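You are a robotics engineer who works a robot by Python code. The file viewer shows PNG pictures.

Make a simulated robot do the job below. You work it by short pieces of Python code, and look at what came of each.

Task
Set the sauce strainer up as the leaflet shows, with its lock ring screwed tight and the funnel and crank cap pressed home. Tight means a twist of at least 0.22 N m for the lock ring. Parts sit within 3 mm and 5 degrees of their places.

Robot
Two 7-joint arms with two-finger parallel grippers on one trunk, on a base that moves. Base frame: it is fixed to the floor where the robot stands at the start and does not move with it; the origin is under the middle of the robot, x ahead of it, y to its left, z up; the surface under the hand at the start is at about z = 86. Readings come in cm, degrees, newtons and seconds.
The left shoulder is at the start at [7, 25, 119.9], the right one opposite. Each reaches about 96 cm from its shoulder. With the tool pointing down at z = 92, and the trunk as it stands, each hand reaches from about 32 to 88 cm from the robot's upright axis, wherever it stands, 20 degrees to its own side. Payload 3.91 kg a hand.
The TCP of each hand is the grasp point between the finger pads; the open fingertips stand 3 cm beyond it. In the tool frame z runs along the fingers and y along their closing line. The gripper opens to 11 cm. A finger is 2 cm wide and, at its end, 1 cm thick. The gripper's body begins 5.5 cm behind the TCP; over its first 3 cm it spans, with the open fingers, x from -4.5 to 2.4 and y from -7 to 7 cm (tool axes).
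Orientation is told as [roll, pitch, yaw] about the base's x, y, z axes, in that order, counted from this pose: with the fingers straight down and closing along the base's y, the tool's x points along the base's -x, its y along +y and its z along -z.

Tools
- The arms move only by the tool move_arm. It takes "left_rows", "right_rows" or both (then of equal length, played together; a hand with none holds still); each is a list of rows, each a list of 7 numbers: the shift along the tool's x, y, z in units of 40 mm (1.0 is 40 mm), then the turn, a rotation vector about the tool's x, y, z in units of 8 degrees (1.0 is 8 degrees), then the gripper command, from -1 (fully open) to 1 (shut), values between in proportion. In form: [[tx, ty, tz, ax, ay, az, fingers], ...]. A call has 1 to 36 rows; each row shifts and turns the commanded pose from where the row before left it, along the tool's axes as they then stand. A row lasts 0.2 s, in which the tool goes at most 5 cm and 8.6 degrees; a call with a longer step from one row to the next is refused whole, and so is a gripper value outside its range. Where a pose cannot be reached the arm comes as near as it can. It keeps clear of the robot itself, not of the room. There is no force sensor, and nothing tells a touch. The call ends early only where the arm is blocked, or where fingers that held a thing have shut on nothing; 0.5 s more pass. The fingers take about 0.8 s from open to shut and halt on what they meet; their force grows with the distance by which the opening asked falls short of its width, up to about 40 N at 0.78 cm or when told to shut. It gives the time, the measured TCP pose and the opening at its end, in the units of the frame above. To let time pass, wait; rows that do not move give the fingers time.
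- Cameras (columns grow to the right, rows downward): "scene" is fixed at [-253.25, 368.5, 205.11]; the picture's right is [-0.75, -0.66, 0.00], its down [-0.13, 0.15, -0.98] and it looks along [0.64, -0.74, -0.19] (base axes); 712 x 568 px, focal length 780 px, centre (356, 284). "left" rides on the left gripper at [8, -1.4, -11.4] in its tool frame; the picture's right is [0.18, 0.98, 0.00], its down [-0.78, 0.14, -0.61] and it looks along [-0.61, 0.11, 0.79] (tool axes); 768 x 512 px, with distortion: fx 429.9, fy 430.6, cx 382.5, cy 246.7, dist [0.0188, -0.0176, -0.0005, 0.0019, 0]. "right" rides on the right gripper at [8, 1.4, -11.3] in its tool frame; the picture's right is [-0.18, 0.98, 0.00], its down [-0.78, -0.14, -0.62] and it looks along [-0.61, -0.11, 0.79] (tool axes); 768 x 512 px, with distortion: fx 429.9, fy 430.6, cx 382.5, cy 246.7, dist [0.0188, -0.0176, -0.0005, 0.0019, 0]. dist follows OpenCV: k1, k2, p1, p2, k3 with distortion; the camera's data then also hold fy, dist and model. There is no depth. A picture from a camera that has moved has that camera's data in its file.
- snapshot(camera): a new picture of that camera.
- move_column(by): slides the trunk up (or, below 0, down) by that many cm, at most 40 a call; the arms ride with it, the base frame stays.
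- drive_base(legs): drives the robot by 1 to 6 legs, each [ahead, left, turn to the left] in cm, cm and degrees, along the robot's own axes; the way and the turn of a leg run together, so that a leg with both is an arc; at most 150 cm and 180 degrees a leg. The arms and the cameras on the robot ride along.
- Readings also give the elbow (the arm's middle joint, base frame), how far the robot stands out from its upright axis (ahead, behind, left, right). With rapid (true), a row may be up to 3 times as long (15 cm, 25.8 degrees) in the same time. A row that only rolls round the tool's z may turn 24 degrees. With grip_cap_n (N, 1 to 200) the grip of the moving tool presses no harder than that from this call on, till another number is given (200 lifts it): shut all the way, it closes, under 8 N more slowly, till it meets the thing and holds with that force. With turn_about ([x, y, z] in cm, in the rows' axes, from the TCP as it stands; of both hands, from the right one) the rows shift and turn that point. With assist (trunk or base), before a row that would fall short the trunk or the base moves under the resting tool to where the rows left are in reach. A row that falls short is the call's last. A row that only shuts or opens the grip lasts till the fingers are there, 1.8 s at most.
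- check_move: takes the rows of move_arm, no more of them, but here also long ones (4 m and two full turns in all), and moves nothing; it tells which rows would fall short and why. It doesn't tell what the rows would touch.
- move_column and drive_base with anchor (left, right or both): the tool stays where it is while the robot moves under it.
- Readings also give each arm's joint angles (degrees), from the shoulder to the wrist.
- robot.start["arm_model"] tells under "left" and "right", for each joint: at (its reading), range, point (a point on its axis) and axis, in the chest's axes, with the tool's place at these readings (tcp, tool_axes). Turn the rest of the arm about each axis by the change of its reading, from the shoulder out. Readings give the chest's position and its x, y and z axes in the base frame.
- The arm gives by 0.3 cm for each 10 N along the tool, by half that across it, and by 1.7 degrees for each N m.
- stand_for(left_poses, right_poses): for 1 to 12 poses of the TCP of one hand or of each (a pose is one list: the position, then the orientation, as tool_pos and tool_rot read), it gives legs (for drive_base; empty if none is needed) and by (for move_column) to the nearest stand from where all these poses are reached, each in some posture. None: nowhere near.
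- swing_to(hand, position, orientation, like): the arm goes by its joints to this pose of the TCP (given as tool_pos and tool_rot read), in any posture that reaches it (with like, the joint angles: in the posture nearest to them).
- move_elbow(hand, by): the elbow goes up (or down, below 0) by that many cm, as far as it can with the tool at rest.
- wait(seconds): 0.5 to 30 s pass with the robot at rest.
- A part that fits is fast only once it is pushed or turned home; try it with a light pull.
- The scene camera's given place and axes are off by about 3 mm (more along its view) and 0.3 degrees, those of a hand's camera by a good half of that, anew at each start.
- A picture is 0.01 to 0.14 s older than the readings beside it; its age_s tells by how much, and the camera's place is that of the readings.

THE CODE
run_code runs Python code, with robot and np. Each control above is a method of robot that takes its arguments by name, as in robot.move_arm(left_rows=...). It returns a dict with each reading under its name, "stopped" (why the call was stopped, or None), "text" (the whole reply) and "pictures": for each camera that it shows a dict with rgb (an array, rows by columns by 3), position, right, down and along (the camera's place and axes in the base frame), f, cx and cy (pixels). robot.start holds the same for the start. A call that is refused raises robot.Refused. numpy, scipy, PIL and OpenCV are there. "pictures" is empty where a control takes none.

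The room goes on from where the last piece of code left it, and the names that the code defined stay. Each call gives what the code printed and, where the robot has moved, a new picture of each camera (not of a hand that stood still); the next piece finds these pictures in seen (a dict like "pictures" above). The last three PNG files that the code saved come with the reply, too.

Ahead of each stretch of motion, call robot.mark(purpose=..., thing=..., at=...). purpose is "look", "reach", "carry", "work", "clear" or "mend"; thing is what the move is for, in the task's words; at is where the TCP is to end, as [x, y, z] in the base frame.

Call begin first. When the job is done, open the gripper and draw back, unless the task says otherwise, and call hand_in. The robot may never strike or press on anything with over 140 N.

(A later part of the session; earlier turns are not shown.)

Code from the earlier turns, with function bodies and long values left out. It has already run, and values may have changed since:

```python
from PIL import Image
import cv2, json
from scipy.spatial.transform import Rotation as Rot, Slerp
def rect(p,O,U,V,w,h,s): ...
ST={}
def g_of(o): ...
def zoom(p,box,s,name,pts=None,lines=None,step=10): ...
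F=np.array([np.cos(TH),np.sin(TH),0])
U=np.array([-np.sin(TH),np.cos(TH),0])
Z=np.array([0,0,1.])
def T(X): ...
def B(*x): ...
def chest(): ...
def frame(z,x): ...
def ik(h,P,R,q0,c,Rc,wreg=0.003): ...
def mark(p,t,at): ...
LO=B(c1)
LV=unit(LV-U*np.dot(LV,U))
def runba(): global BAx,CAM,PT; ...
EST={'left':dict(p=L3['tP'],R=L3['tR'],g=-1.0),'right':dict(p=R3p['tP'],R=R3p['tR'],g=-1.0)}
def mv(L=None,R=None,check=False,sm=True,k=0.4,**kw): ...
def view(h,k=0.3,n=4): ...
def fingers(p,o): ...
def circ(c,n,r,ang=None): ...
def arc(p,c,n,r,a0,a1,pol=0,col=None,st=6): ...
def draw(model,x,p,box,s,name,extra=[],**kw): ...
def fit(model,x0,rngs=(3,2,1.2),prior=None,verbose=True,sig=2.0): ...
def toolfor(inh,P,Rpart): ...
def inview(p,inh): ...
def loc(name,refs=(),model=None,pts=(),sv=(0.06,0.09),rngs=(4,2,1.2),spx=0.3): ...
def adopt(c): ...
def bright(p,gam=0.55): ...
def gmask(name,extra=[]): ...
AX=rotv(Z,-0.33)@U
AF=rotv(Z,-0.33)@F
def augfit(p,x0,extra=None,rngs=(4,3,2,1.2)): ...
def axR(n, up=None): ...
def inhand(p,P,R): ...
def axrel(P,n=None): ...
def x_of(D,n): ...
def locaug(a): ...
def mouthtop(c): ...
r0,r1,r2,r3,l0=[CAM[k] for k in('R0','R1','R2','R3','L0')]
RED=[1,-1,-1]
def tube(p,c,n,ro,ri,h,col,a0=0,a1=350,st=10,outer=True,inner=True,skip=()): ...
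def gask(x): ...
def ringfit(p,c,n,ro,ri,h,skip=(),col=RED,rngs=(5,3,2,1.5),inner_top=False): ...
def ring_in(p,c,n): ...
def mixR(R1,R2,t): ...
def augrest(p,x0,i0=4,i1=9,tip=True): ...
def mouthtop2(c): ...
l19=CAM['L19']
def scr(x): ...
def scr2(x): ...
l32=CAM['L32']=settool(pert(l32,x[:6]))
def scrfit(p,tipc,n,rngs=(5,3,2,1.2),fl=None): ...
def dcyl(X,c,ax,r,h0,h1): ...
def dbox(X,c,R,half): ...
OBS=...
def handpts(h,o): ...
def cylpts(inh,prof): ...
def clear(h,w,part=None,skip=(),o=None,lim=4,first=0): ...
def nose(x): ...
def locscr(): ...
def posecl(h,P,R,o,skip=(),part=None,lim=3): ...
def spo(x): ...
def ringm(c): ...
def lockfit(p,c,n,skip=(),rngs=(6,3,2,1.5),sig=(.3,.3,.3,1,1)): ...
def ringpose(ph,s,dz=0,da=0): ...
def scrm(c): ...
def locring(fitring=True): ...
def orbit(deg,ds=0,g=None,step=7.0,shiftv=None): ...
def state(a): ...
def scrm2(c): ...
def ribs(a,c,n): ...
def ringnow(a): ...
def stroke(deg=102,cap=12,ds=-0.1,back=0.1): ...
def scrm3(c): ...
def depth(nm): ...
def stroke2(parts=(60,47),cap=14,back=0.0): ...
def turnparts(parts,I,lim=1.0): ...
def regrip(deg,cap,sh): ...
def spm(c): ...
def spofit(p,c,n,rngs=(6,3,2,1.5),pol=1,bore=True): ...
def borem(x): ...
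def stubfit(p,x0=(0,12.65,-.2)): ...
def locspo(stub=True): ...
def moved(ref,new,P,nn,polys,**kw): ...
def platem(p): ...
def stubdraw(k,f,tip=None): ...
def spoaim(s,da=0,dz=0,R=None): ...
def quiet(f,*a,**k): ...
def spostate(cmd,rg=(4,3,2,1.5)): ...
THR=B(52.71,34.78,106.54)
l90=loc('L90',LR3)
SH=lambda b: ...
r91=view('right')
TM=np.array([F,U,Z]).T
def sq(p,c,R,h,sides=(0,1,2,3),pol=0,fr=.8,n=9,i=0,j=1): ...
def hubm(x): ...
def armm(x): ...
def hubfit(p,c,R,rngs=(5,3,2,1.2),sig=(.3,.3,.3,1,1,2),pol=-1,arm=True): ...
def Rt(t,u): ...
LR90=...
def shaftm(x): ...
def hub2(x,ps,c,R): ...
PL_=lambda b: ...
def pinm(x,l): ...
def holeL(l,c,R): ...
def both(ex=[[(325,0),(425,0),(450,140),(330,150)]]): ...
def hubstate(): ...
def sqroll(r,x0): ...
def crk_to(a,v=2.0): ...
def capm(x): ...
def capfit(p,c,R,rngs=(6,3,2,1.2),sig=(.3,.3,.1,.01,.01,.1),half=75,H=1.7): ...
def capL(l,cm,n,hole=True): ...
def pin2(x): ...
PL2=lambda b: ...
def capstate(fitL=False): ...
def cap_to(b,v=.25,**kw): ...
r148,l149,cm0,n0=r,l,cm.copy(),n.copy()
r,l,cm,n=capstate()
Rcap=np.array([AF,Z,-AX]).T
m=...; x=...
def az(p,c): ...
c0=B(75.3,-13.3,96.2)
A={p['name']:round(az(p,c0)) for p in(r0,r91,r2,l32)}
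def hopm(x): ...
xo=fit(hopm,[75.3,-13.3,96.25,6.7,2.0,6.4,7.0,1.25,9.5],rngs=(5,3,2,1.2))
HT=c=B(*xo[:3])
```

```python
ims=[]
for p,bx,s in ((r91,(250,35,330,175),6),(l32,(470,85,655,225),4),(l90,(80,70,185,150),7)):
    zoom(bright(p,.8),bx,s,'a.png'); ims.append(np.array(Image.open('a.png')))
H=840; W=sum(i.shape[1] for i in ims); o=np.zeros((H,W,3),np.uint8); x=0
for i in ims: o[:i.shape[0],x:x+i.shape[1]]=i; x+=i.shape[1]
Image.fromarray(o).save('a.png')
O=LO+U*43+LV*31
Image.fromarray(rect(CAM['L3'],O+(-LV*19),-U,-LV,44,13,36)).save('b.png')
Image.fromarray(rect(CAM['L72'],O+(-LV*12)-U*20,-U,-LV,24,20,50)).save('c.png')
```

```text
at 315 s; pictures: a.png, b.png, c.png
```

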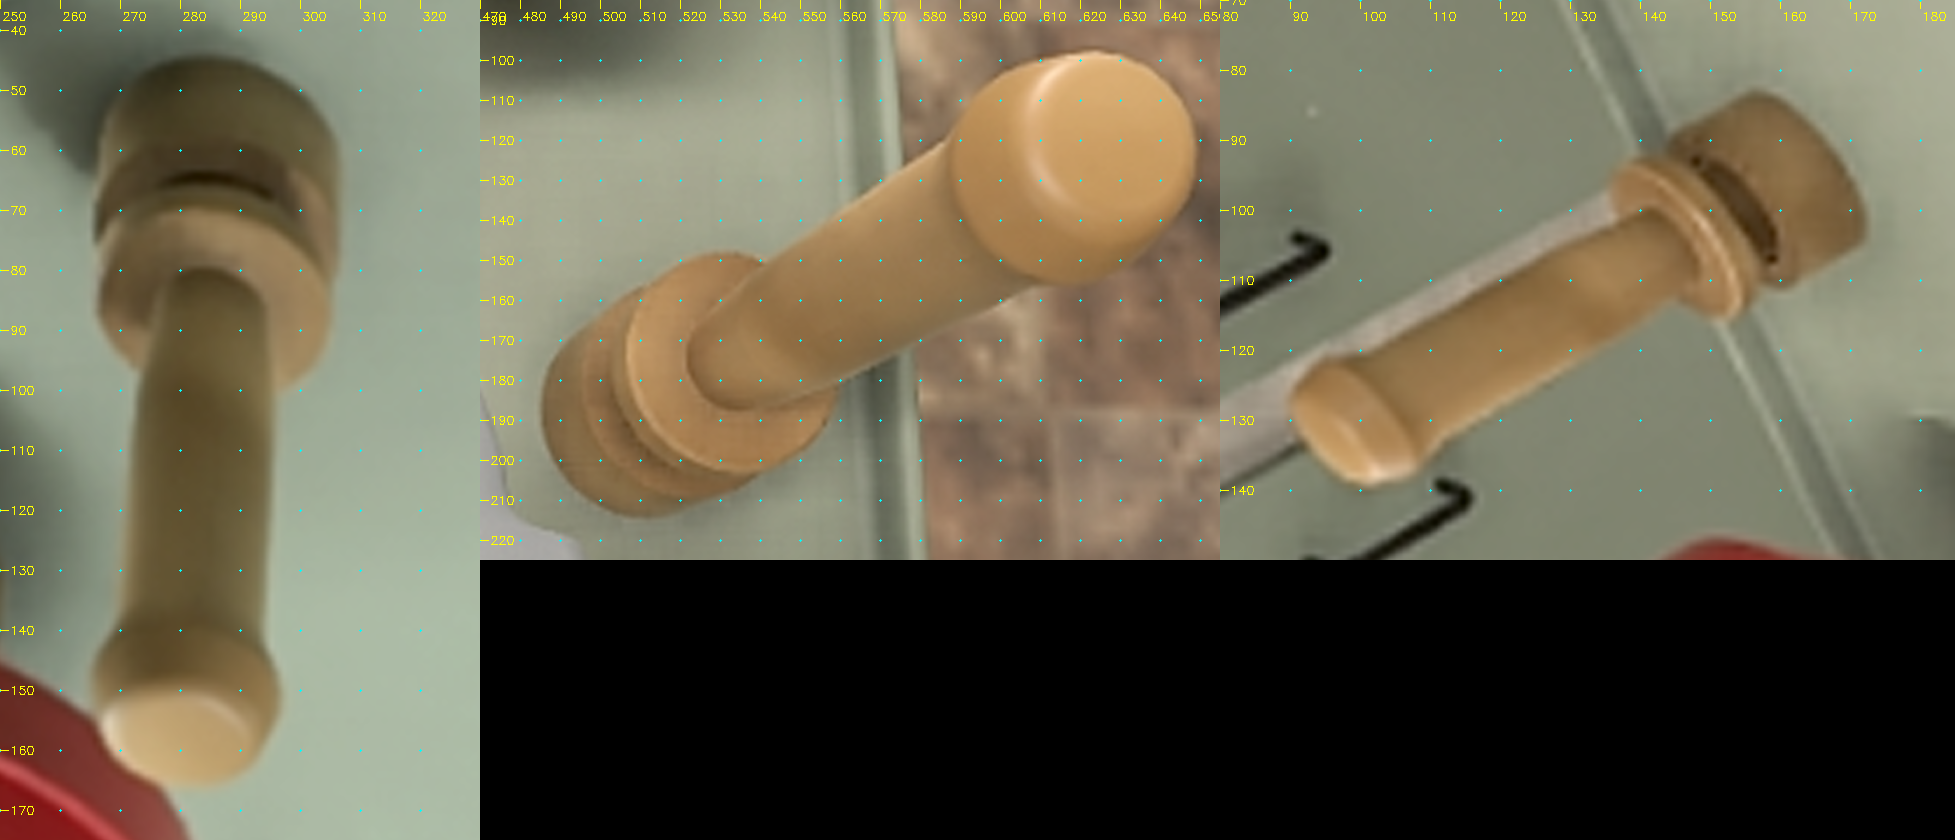

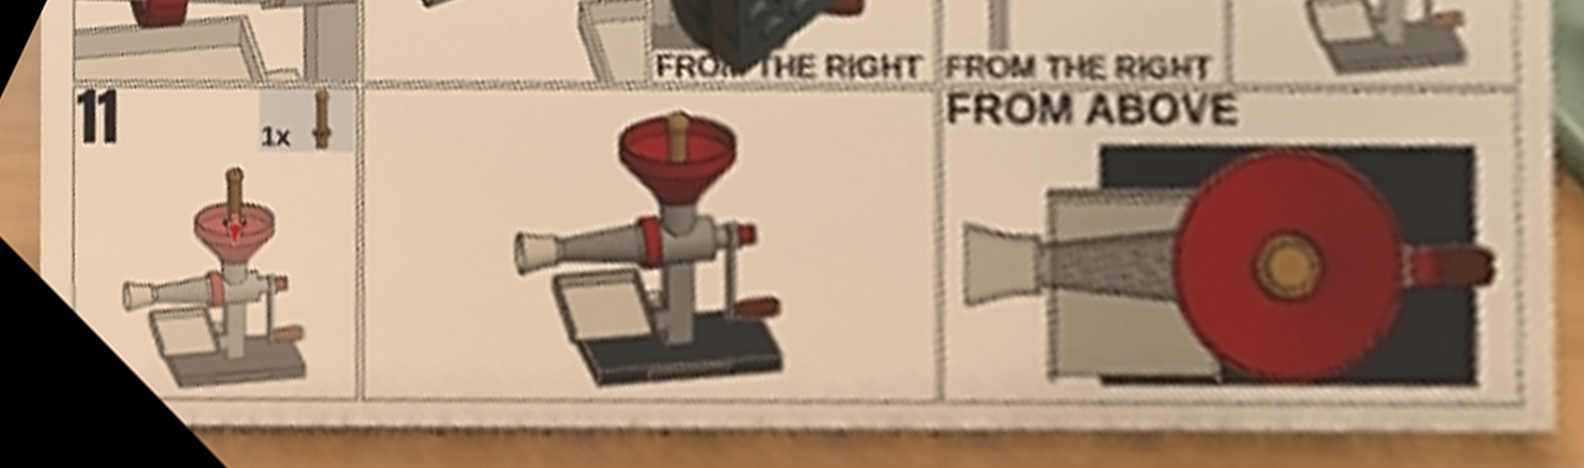

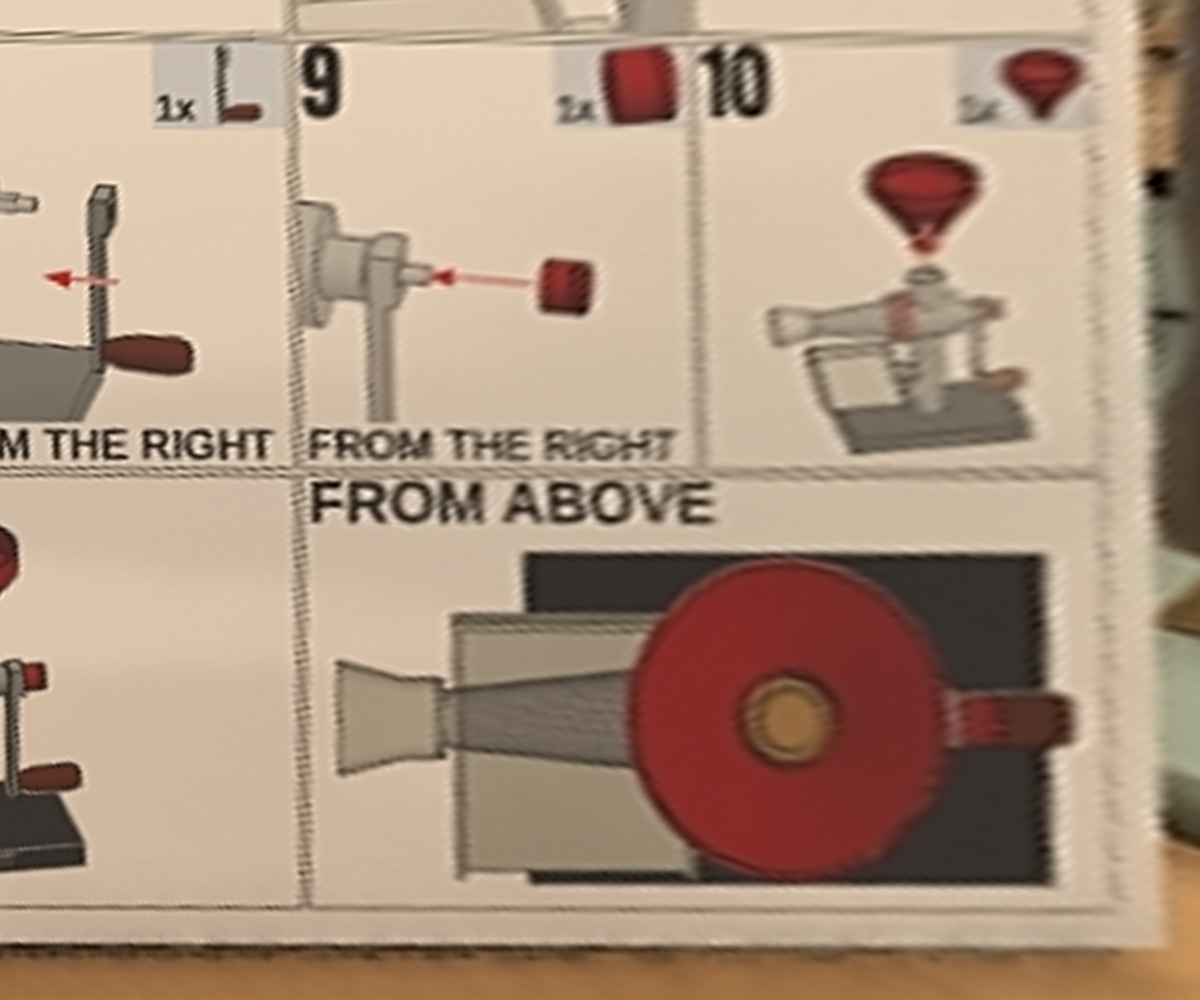

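```python
OBS['hopper']=lambda X:dcyl(X,HT,Z,6.75,-9.6,0); OBS['cap']=lambda X:dcyl(X,PL2(25.7),AX,1.1,0,1.8)
Rh=frame(-Z,-F); Ph=HT-U*6.6+Z*1.45
p0=EST['right']['p']; R_0=EST['right']['R']
w=[(p0-AX*4.5,None,None,1.6),(B(58,9,104.5),mixR(R_0,Rh,.35),None),(B(70,-11,106.5),mixR(R_0,Rh,.85),g_of(3.4)),(Ph+Z*6.5,Rh,g_of(3.0)),(Ph+Z*3,Rh,None,1.6)]
clear('right',w,first=3); t=mv(R=w,check=True)
q=ST['right']['q']; cC,RcC=chest()
for nm,P in (('mid',w[2][0]),('pick',Ph),('hover',THR+Z*14-U*6.6),('seat',THR+Z*9-U*6.6),('pushhigh',B(52.7,34.8,129.5))):
    q,e,el=ik('right',P,Rh,q,cC,RcC,wreg=.02); print(nm,q.round(),round(e,2),T(el).round())
if 'every row' in t:
    mark('reach','hopper',Ph); mv(R=w,k=.6); r152=view('right')
    zoom(r152,(250,0,700,320),2.6,'a.png',lines=[circ(HT,Z,6.74),circ(HT-Z*7.23,Z,1.336)]+fingers(r152,ST['right']['o']),step=50)
```

```text
26 rows; near: {('hand', 'hopper'): (1.5, 25, [-1.0, 1.5, 3.0]), ('hand', 'cap'): (3.3, 3, [0.0, -2.1, 3.0])}
26 rows: every row is in reach
mid [ 85.  44. -92.  86.  87. -84.  43.] 0.0 [ 42. -35. 129.]
pick [ 78.  43. -92.  67.  86. -77.  26.] 0.0 [ 42. -34. 125.]
hover [103.   4. -93.  93. 103. -88.  90.] 0.0 [ 50.  -9. 141.]
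seat [101.   4. -97.  94. 100. -83.  90.] 0.0 [ 51.  -9. 139.]
pushhigh [113.  -6. -91.  78. 113. -91.  85.] 0.0 [ 48.  -2. 147.]
t 320.8 stopped: None chest z 131.92
  right at [ 75.158 -20.068 100.52 ] err [ 0.018 -0.125 -0.072] [-0.1  0.1 -0.1] open 3.03 q [ 76.  44. -84.  70.  82. -83.  27.] elb [ 41. -35. 125.]
view R152 tcp [ 75.125 -19.965 100.503]
at 321 s; pictures: scene, right, a.png
```

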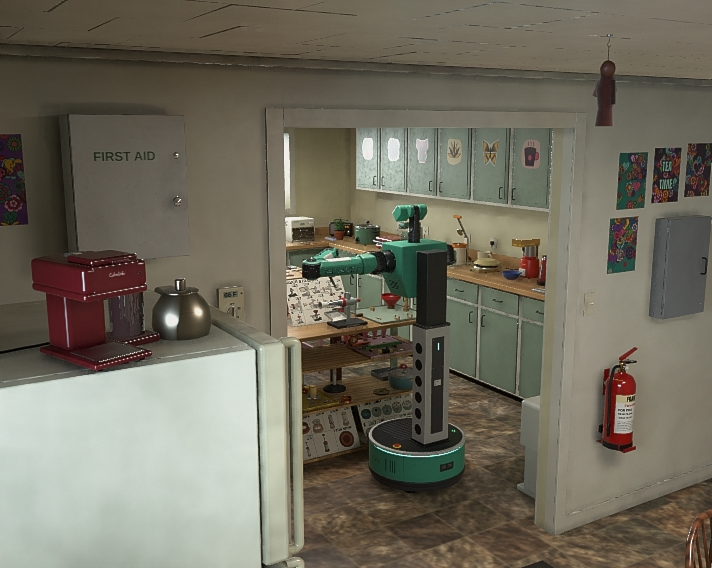

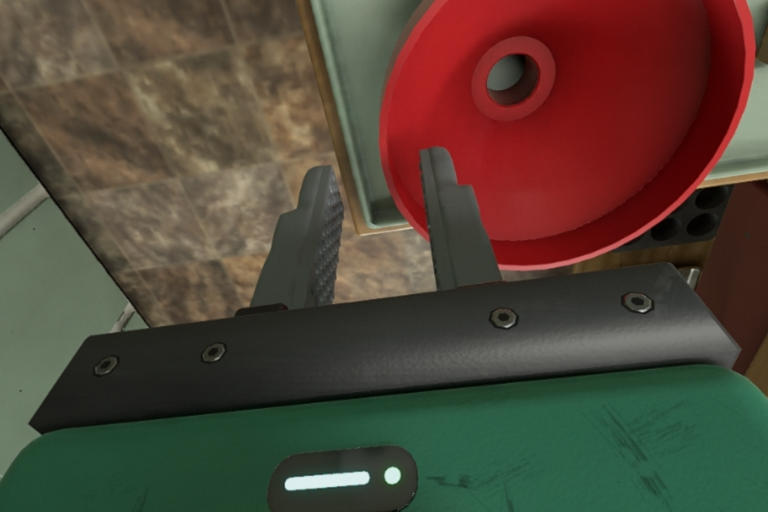

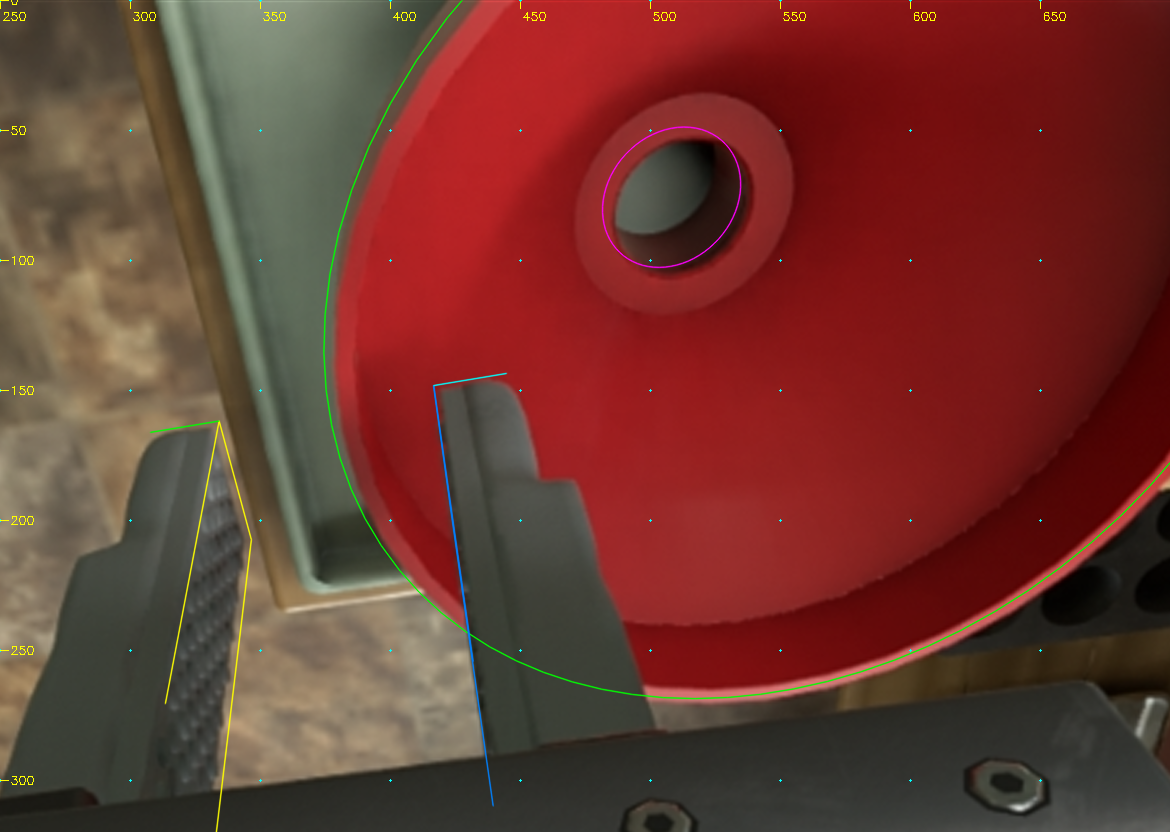

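```python
def hopitems(p,c,R,d,lo=0):
    ro,ri,hf,rh,rf,hi,hn=d; n=R[:,2]
    return [arc(p,c,n,ro,-130,-100 if lo else -55,-1,RED,st=5),arc(p,c,n,ro,(35 if lo else -15),(60 if lo else 100),-1,RED,st=5),arc(p,c,n,ri,(35 if lo else -15),(60 if lo else 100),1,st=5),
      arc(p,c-n*hf,n,rh,0,350,1,RED,st=10),arc(p,c-n*hf,n,rf,-20,240,-1,st=10),arc(p,c-n*hi,n,ri,(10 if lo else -15),50,-1,st=5),arc(p,c-n*hn,n,rh,-20,60,-1,st=10),arc(p,c,n,ro,-175,-135,-1,st=5)]
m=lambda x:hopitems(r152,B(*x[:3]),TM,x[3:])
x=fit(m,[75.25,-13.15,96.14,6.7,6.42,7.2,1.33,2.15,1.9,9.5],rngs=(6,3,2,1.2),sig=np.array([.5,.5,.05,.2,.2,.3,.1,.2,.3,.3]))
HT1=B(*x[:3]); HD=x[3:].copy(); draw(m,x,r152,(370,0,768,280),3,'b.png',step=50)
adopt(r152); Ph=HT1-U*((HD[0]+HD[1])/2-.04)+Z*1.42
mv(R=[(Ph,Rh,None,1.0)],k=.3); r153=view('right')
def hopfit(p,c,R,rngs=(5,3,2,1.2),sig=(.3,.3,.3,1,1)):
    def pose(x): return c+TM@x[:3],Rot.from_rotvec(np.radians(F*x[3]+U*x[4])).as_matrix()@R
    m=lambda x:hopitems(p,*pose(x),HD,1); x=fit(m,np.zeros(5),rngs=rngs,sig=np.array(sig)); return pose(x)+(m,x)
c,R,m,x=hopfit(r153,HT1,TM); print(inhand(r153,c,R))
draw(m,x,r153,(290,0,768,320),2.6,'a.png',step=50,extra=fingers(r153,ST['right']['o']))
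```

```text
fit [ 75.259 -13.201  96.135   6.74    6.441   6.892   1.275   2.09    1.969   9.41 ] 
 sd [0.025 0.017 0.049 0.021 0.021 0.027 0.006 0.008 0.011 0.039] 
  [(16, -0.03, 0.07), (12, 0.05, 0.33), (24, 0.06, 0.06), (36, 0.05, 0.27), (27, -0.04, 0.16), (14, -0.02, 0.13), (9, -0.07, 0.07), (2, -0.21, 0.31)]
t 322.2 stopped: None chest z 131.92
  right at [ 75.131 -19.678  97.65 ] err [-0.128  0.073  0.095] [-0.1  0.1 -0.1] open 3.03 q [ 73.  43. -84.  68.  81. -80.  27.] elb [ 42. -34. 123.]
view R153 tcp [ 75.227 -19.663  97.603]
fit [-0.007 -0.009 -0.041  0.067  0.009] 
 sd [0.012 0.008 0.011 0.082 0.091] 
  [(7, 0.08, 0.2), (3, 1.03, 1.03), (4, -0.16, 0.19), (36, -0.17, 0.29), (27, -0.04, 0.29), (9, 0.04, 0.16), (9, 0.07, 0.07), (3, -0.45, 0.45)]
(array([-0.021,  6.455,  1.502]), array([[-1.   ,  0.001,  0.002],
       [ 0.001,  1.   , -0.002],
       [-0.002, -0.002, -1.   ]]))
at 322 s; pictures: scene, right, b.png, a.png
```

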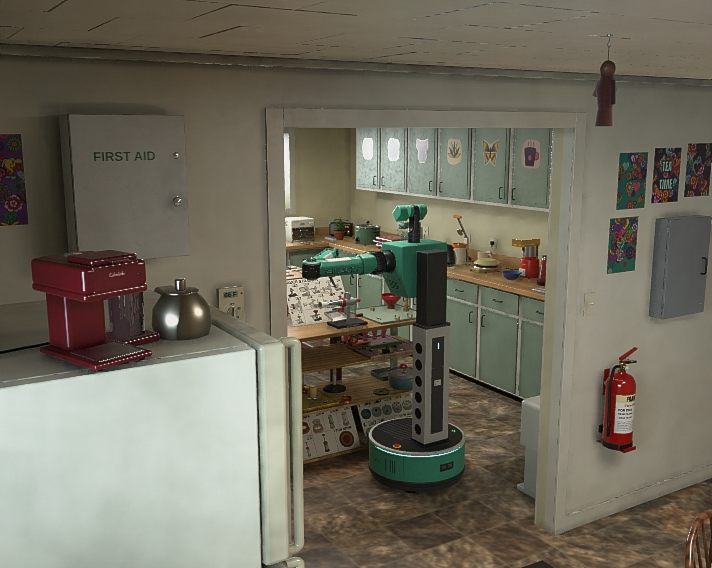

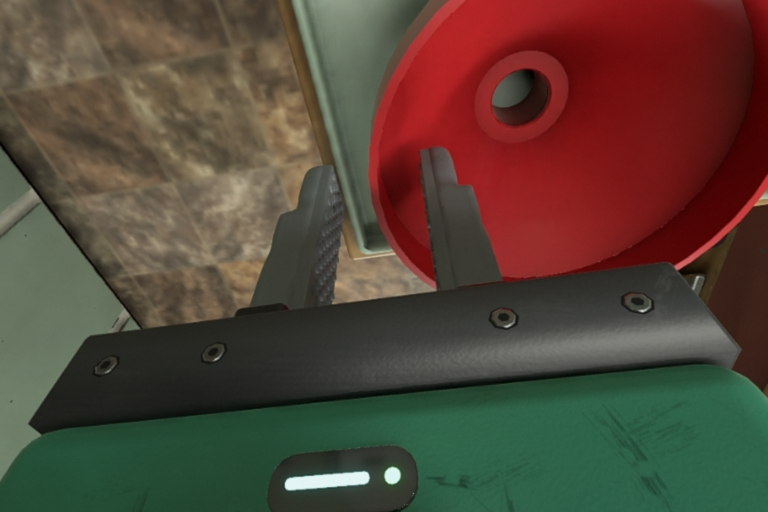

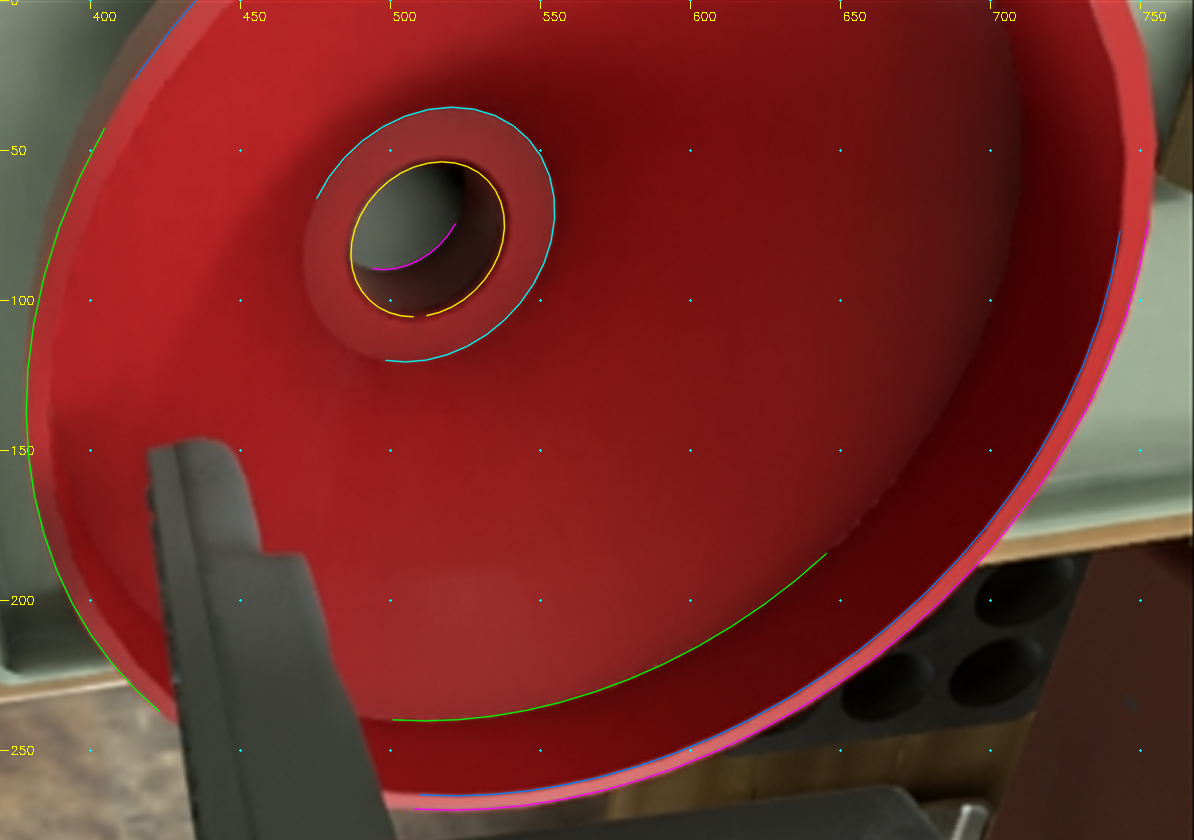

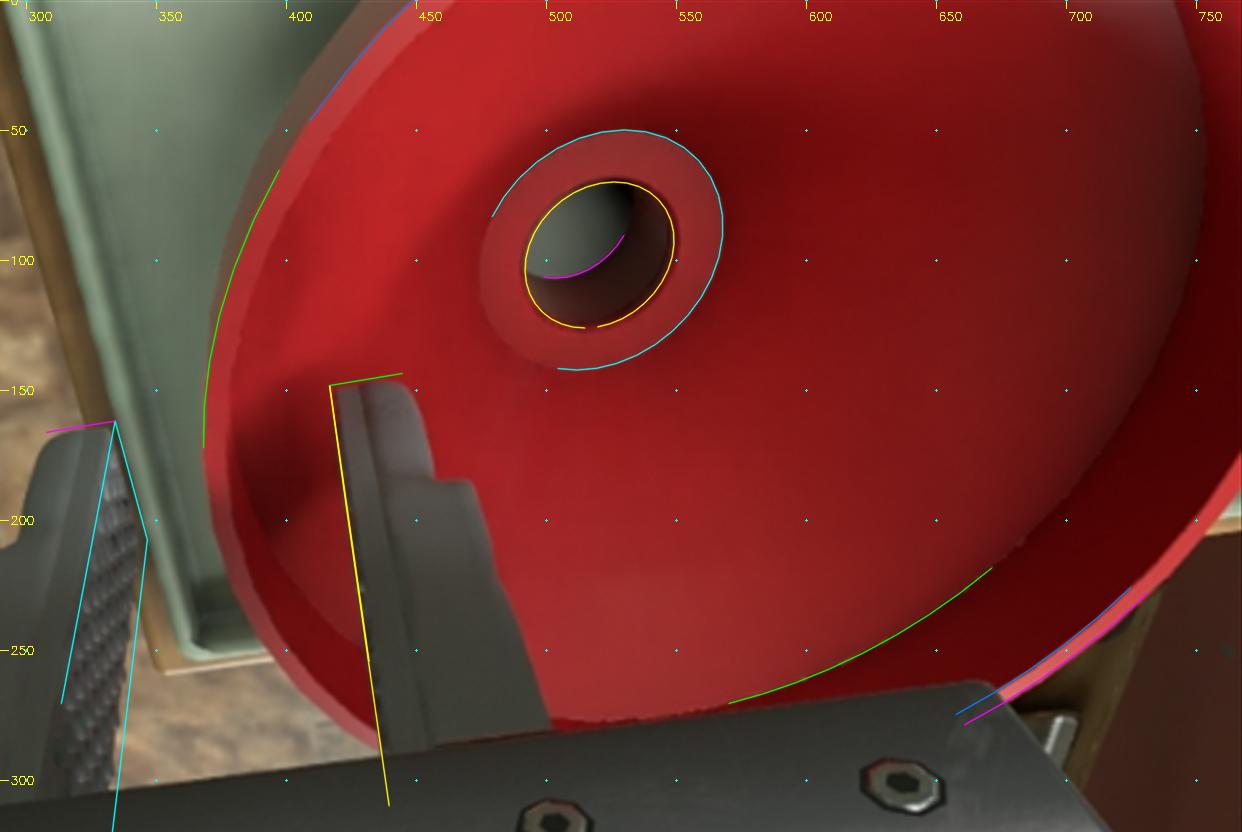

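```python
mv(R=[(None,None,1)],k=0,sm=False); r154=view('right',k=0)
def hopitems(p,c,R,d,lo=1):
    ro,ri,hf,rh,rf,hi,hn=d; n=R[:,2]
    return [arc(p,c,n,ro,-180,-125,-1,st=5),arc(p,c,n,ro,45,70,-1,RED,st=3),arc(p,c,n,ri,45,70,1,st=3),
      arc(p,c-n*hf,n,rh,0,350,1,RED,st=10),arc(p,c-n*hf,n,rf,-20,240,-1,st=10),arc(p,c-n*hi,n,ri,0,60,-1,st=5),arc(p,c-n*hn,n,rh,-20,60,0,st=10)]
c,R,m,x=hopfit(r154,c,R); o_in=inhand(r154,c,R); print(o_in)
draw(m,x,r154,(290,0,768,320),2.6,'a.png',step=50)
if np.abs(x[3:]).max()<1.5 and .15<ST['right']['o']<.6:
    del OBS['hopper']
    hp=np.vstack([circ(o_in[0]-o_in[1][:,2]*h,o_in[1][:,2],r_,np.arange(0,360,20)) for h,r_ in((0,6.75),(2,6.75),(4.7,4.6),(7.4,2.4),(9.5,1.6))])
    Pq,Rq=toolfor(o_in,THR+Z*(9.5+2.2),TM); p0=EST['right']['p']
    w=[(p0+Z*3,None,1,.8),(p0+Z*9+U*1.5,None,1,2.2),(B(69,-4,115),Rq,1,3.2),(B(56,20,120.5),Rq,1,3.5),(Pq+Z*.6-U*1.5,Rq,1,2.5),(Pq,Rq,1,1)]
    clear('right',w,part=hp,o=.4,first=4); t=mv(R=w,check=True)
    X=EST['left']['p']+handpts('left',11)@EST['left']['R'].T; Y=Pq+np.vstack([hp,handpts('right',3)])@Rq.T; print('to left hand',np.linalg.norm(X[:,None]-Y[None],axis=2).min())
```

```text
t 322.8 stopped: None chest z 131.92
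  right at [ 75.201 -19.803  97.56 ] err [-0.05  -0.098 -0.015] [ 0.332 -0.153 -0.072] open 0.11 q [ 73.  43. -84.  68.  81. -80.  27.] elb [ 41. -35. 123.]
view R154 tcp [ 75.201 -19.795  97.546]
fit [ 0.055 -0.069 -0.016  0.044  0.021] 
 sd [0.016 0.016 0.009 0.133 0.123] 
  [(5, -0.11, 0.27), (5, 0.77, 0.77), (9, 0.01, 0.03), (36, -0.13, 0.35), (27, -0.1, 0.22), (13, 0.06, 0.46), (9, 0.07, 0.16)]
(array([-0.096,  6.509,  1.497]), array([[-1.   ,  0.001, -0.002],
       [ 0.001,  1.   ,  0.002],
       [ 0.002,  0.002, -1.   ]]))
at 323 s; pictures: scene, right, a.png
```

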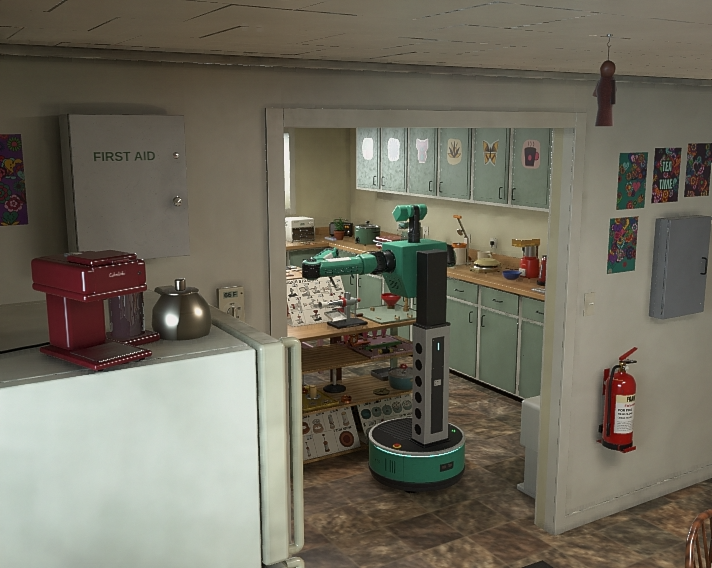

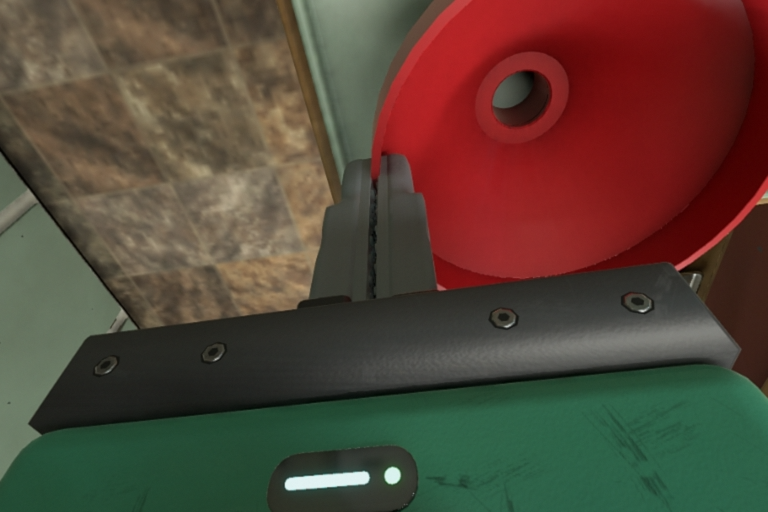

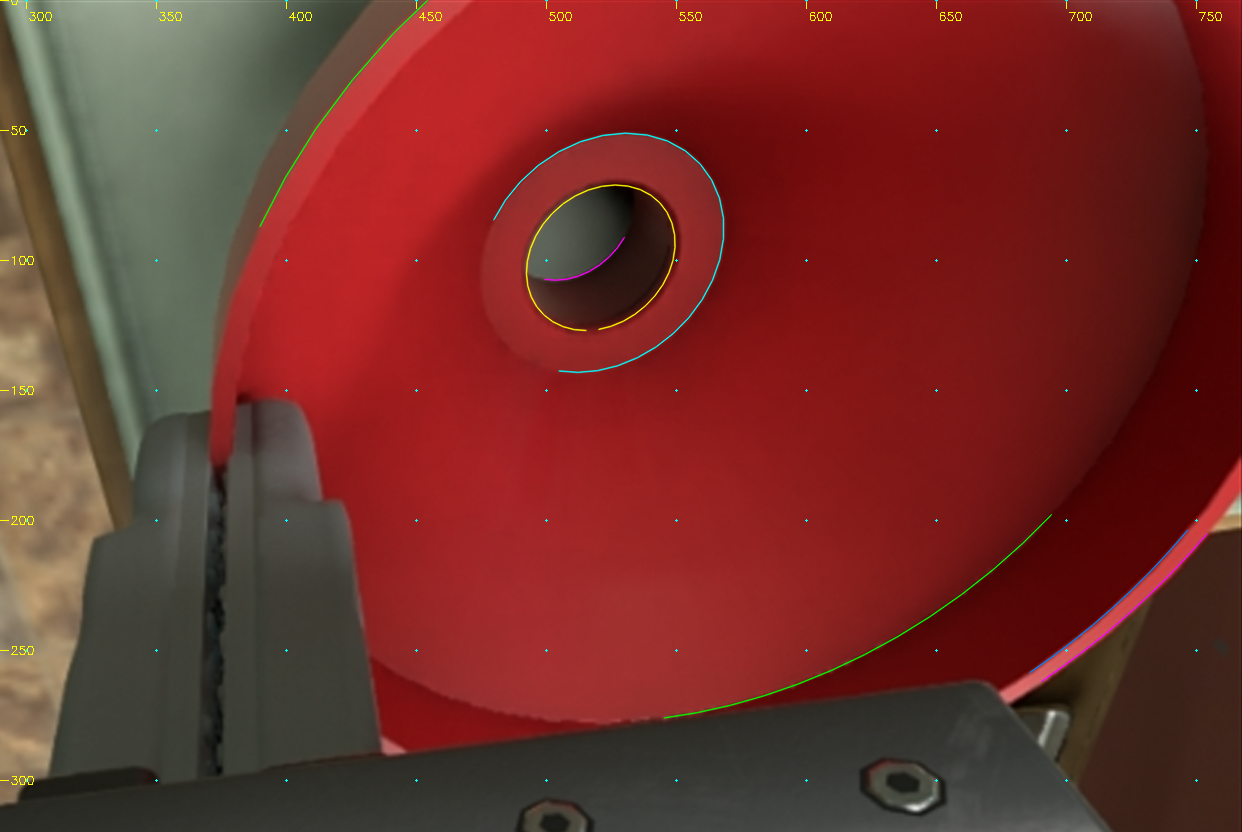

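```python
del OBS['hopper']
Pq,Rq=toolfor(o_in,THR+Z*(9.5+2.2),TM); p0=EST['right']['p'].copy()
mark('carry','hopper',Pq-Z*4.2)
mv(R=[(p0+Z*3.5,None,1,.8)],k=.3); r155=view('right')
c,R,m,x=hopfit(r155,*inview(r155,o_in),rngs=(8,5,3,2,1.2),sig=(.3,.3,.3,2,2)); o_in1=inhand(r155,c,R); print(o_in1)
draw(m,x,r155,(290,0,768,320),2.6,'a.png',step=50)
hp=np.vstack([circ(o_in1[0]-o_in1[1][:,2]*h,o_in1[1][:,2],r_,np.arange(0,360,20)) for h,r_ in((0,6.75),(2,6.75),(4.7,4.6),(7.4,2.4),(9.5,1.6))])
Pq,Rq=toolfor(o_in1,THR+Z*(9.5+2.2),TM)
w=[(p0+Z*9+U*1.5,None,1,2.2),(B(69,-4,115),Rq,1,3.2),(B(56,19,121),Rq,1,3.5),(Pq+Z*.6-U*1.5,Rq,1,2.5),(Pq,Rq,1,1)]
clear('right',w,part=hp,o=.4); t=mv(R=w,check=True)
X=EST['left']['p']+handpts('left',11)@EST['left']['R'].T; Y=Pq+np.vstack([hp,handpts('right',3)])@Rq.T; print('to left hand',np.linalg.norm(X[:,None]-Y[None],axis=2).min())
```

```text
t 324.6 stopped: None chest z 131.69
  right at [ 75.339 -19.875 101.04 ] err [ 0.088 -0.17  -0.035] [ 0.232 -0.153 -0.072] open 0.07 q [ 77.  44. -85.  70.  82. -83.  27.] elb [ 41. -35. 125.]
view R155 tcp [ 75.282 -19.853 101.138]
fit [ 0.004  0.003 -0.002  0.094 -0.022] 
 sd [0.016 0.016 0.009 0.129 0.125] 
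  [(5, -0.06, 0.21), (5, 0.95, 0.95), (9, -0.06, 0.1), (31, -0.1, 0.3), (27, -0.04, 0.14), (13, 0.14, 0.34), (9, 0.13, 0.13)]
(array([-0.101,  6.513,  1.499]), array([[-1.   ,  0.001, -0.001],
       [ 0.001,  1.   ,  0.001],
       [ 0.001,  0.001, -1.   ]]))
25 rows; near: {('part', 'column'): (2.1, 24, [1.4, 6.0, 11.0]), ('part', 'stomper'): (3.9, 0, [6.3, 4.5, 3.5])}
25 rows: every row is in reach
to left hand 5.1617410244859725
at 325 s; pictures: scene, right, a.png
```

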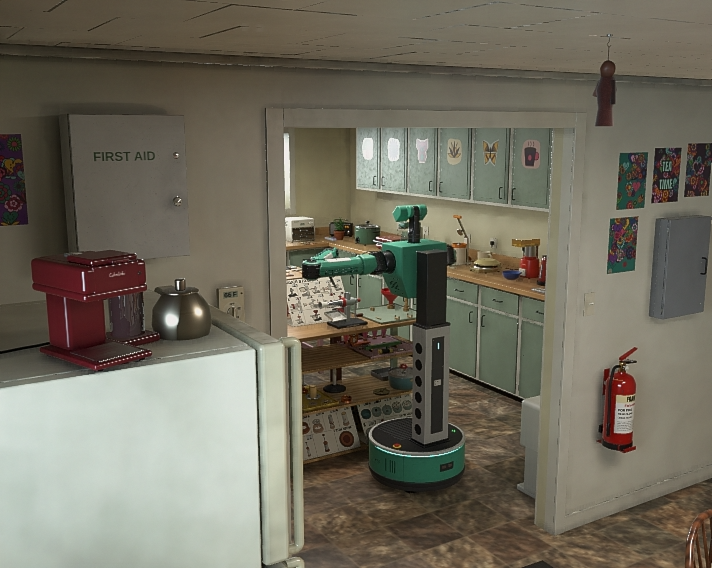

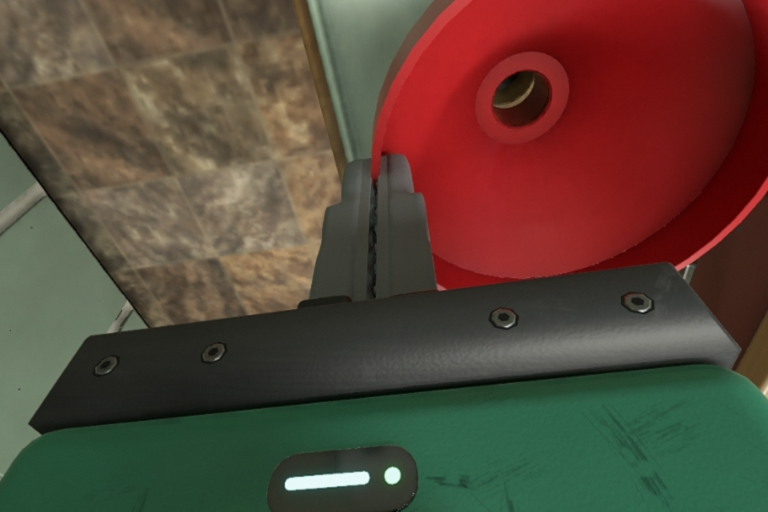

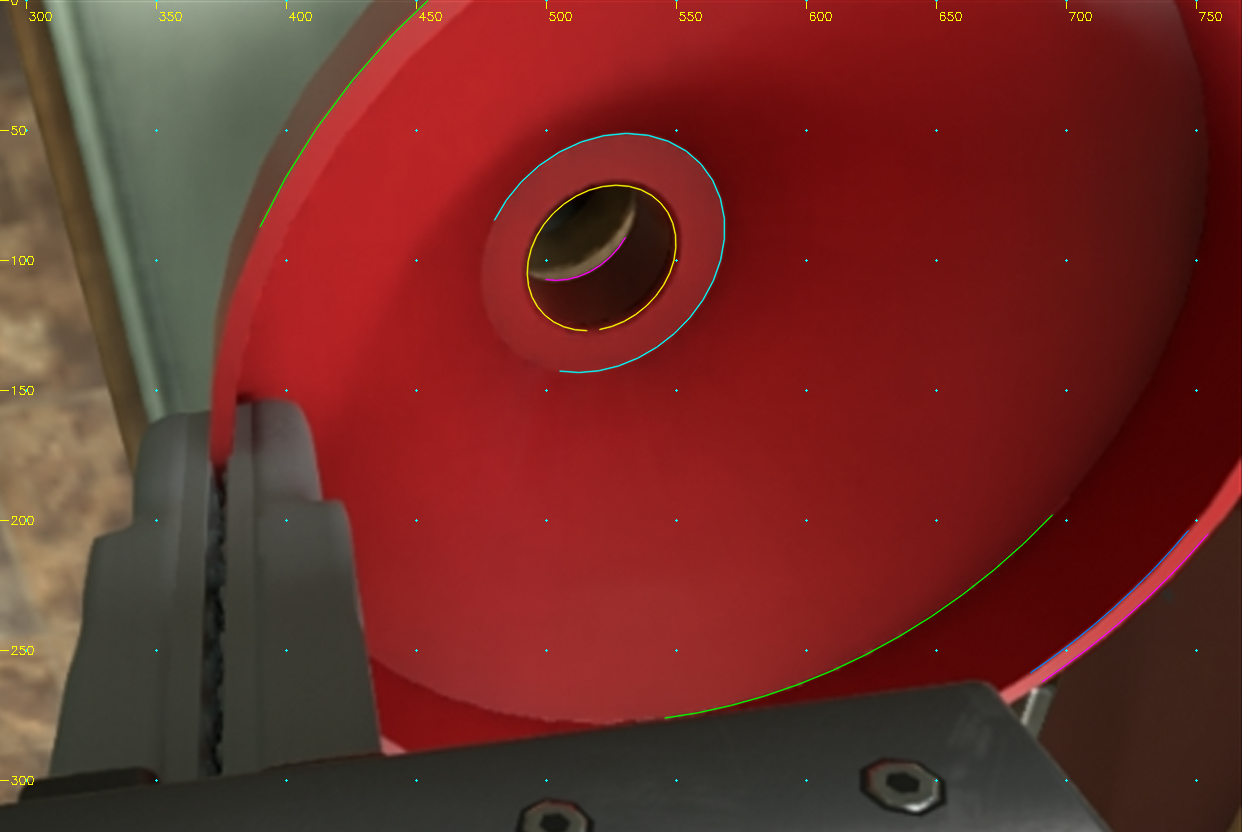

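```python
mv(R=w,k=.6)
def leftview():
    l=quiet(view,'left',k=0); gmask(l['name']); return l
r156=view('right'); c,R,m,x=hopfit(r156,*inview(r156,o_in1)); o_in2=inhand(r156,c,R); print(o_in2)
l157=leftview()
LR90b=LR90+[('L90',B(52,0,86.53),Z,[[(135,10),(300,10),(300,115),(180,115)]],{'W':7,'N':12,'md':10})]
l157=loc('L157',LR90)
n=R[:,2]; print('tip',T(c-n*9.5-THR),T(n))
ls=[circ(THR,Z,2.1),circ(c-n*9.5,n,1.6),circ(c-n*7.5,n,2.1),circ(c-n*2,n,6.74)]
zoom(l157,(300,160,420,270),8,'a.png',lines=ls); Image.fromarray(cv2.resize(l157['rgb'],None,fx=1.6,fy=1.6,interpolation=cv2.INTER_CUBIC)).save('b.png')
```

```text
t 330.3 stopped: None chest z 131.69
  right at [ 52.534  28.156 119.6  ] err [-0.066 -0.111 -0.134] [ 0.158 -0.018 -0.036] open 0.07 q [ 92.   4. -81.  94.  92. -99.  92.] elb [ 52.  -9. 133.]
view R156 tcp [ 52.505  28.221 119.617]
fit [-0.017  0.011  0.004 -0.131 -0.097] 
 sd [0.015 0.016 0.008 0.131 0.118] 
  [(5, -0.06, 0.33), (8, -0.27, 0.27), (9, 0.28, 0.28), (31, -0.05, 0.21), (27, -0.08, 0.18), (13, -0.06, 0.18), (9, 0.08, 0.11)]
(array([-0.084,  6.524,  1.495]), array([[-1.   ,  0.001,  0.   ],
       [ 0.001,  1.   ,  0.003],
       [-0.   ,  0.003, -1.   ]]))
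L90 43 tracks {'L157': 43}
loc L157 [ 0.036  0.008  0.006 -0.006 -0.037  0.005] rms 0.14165599297357373 
 tcp [ 41.286  44.782 118.157] vs aim [-0.048  0.185 -0.04 ] [-0.151 -0.019  0.03 ]
tip [-0.1   -0.024  2.106] [-0.001 -0.001  1.   ]
at 330 s; pictures: scene, right, a.png, b.png
```

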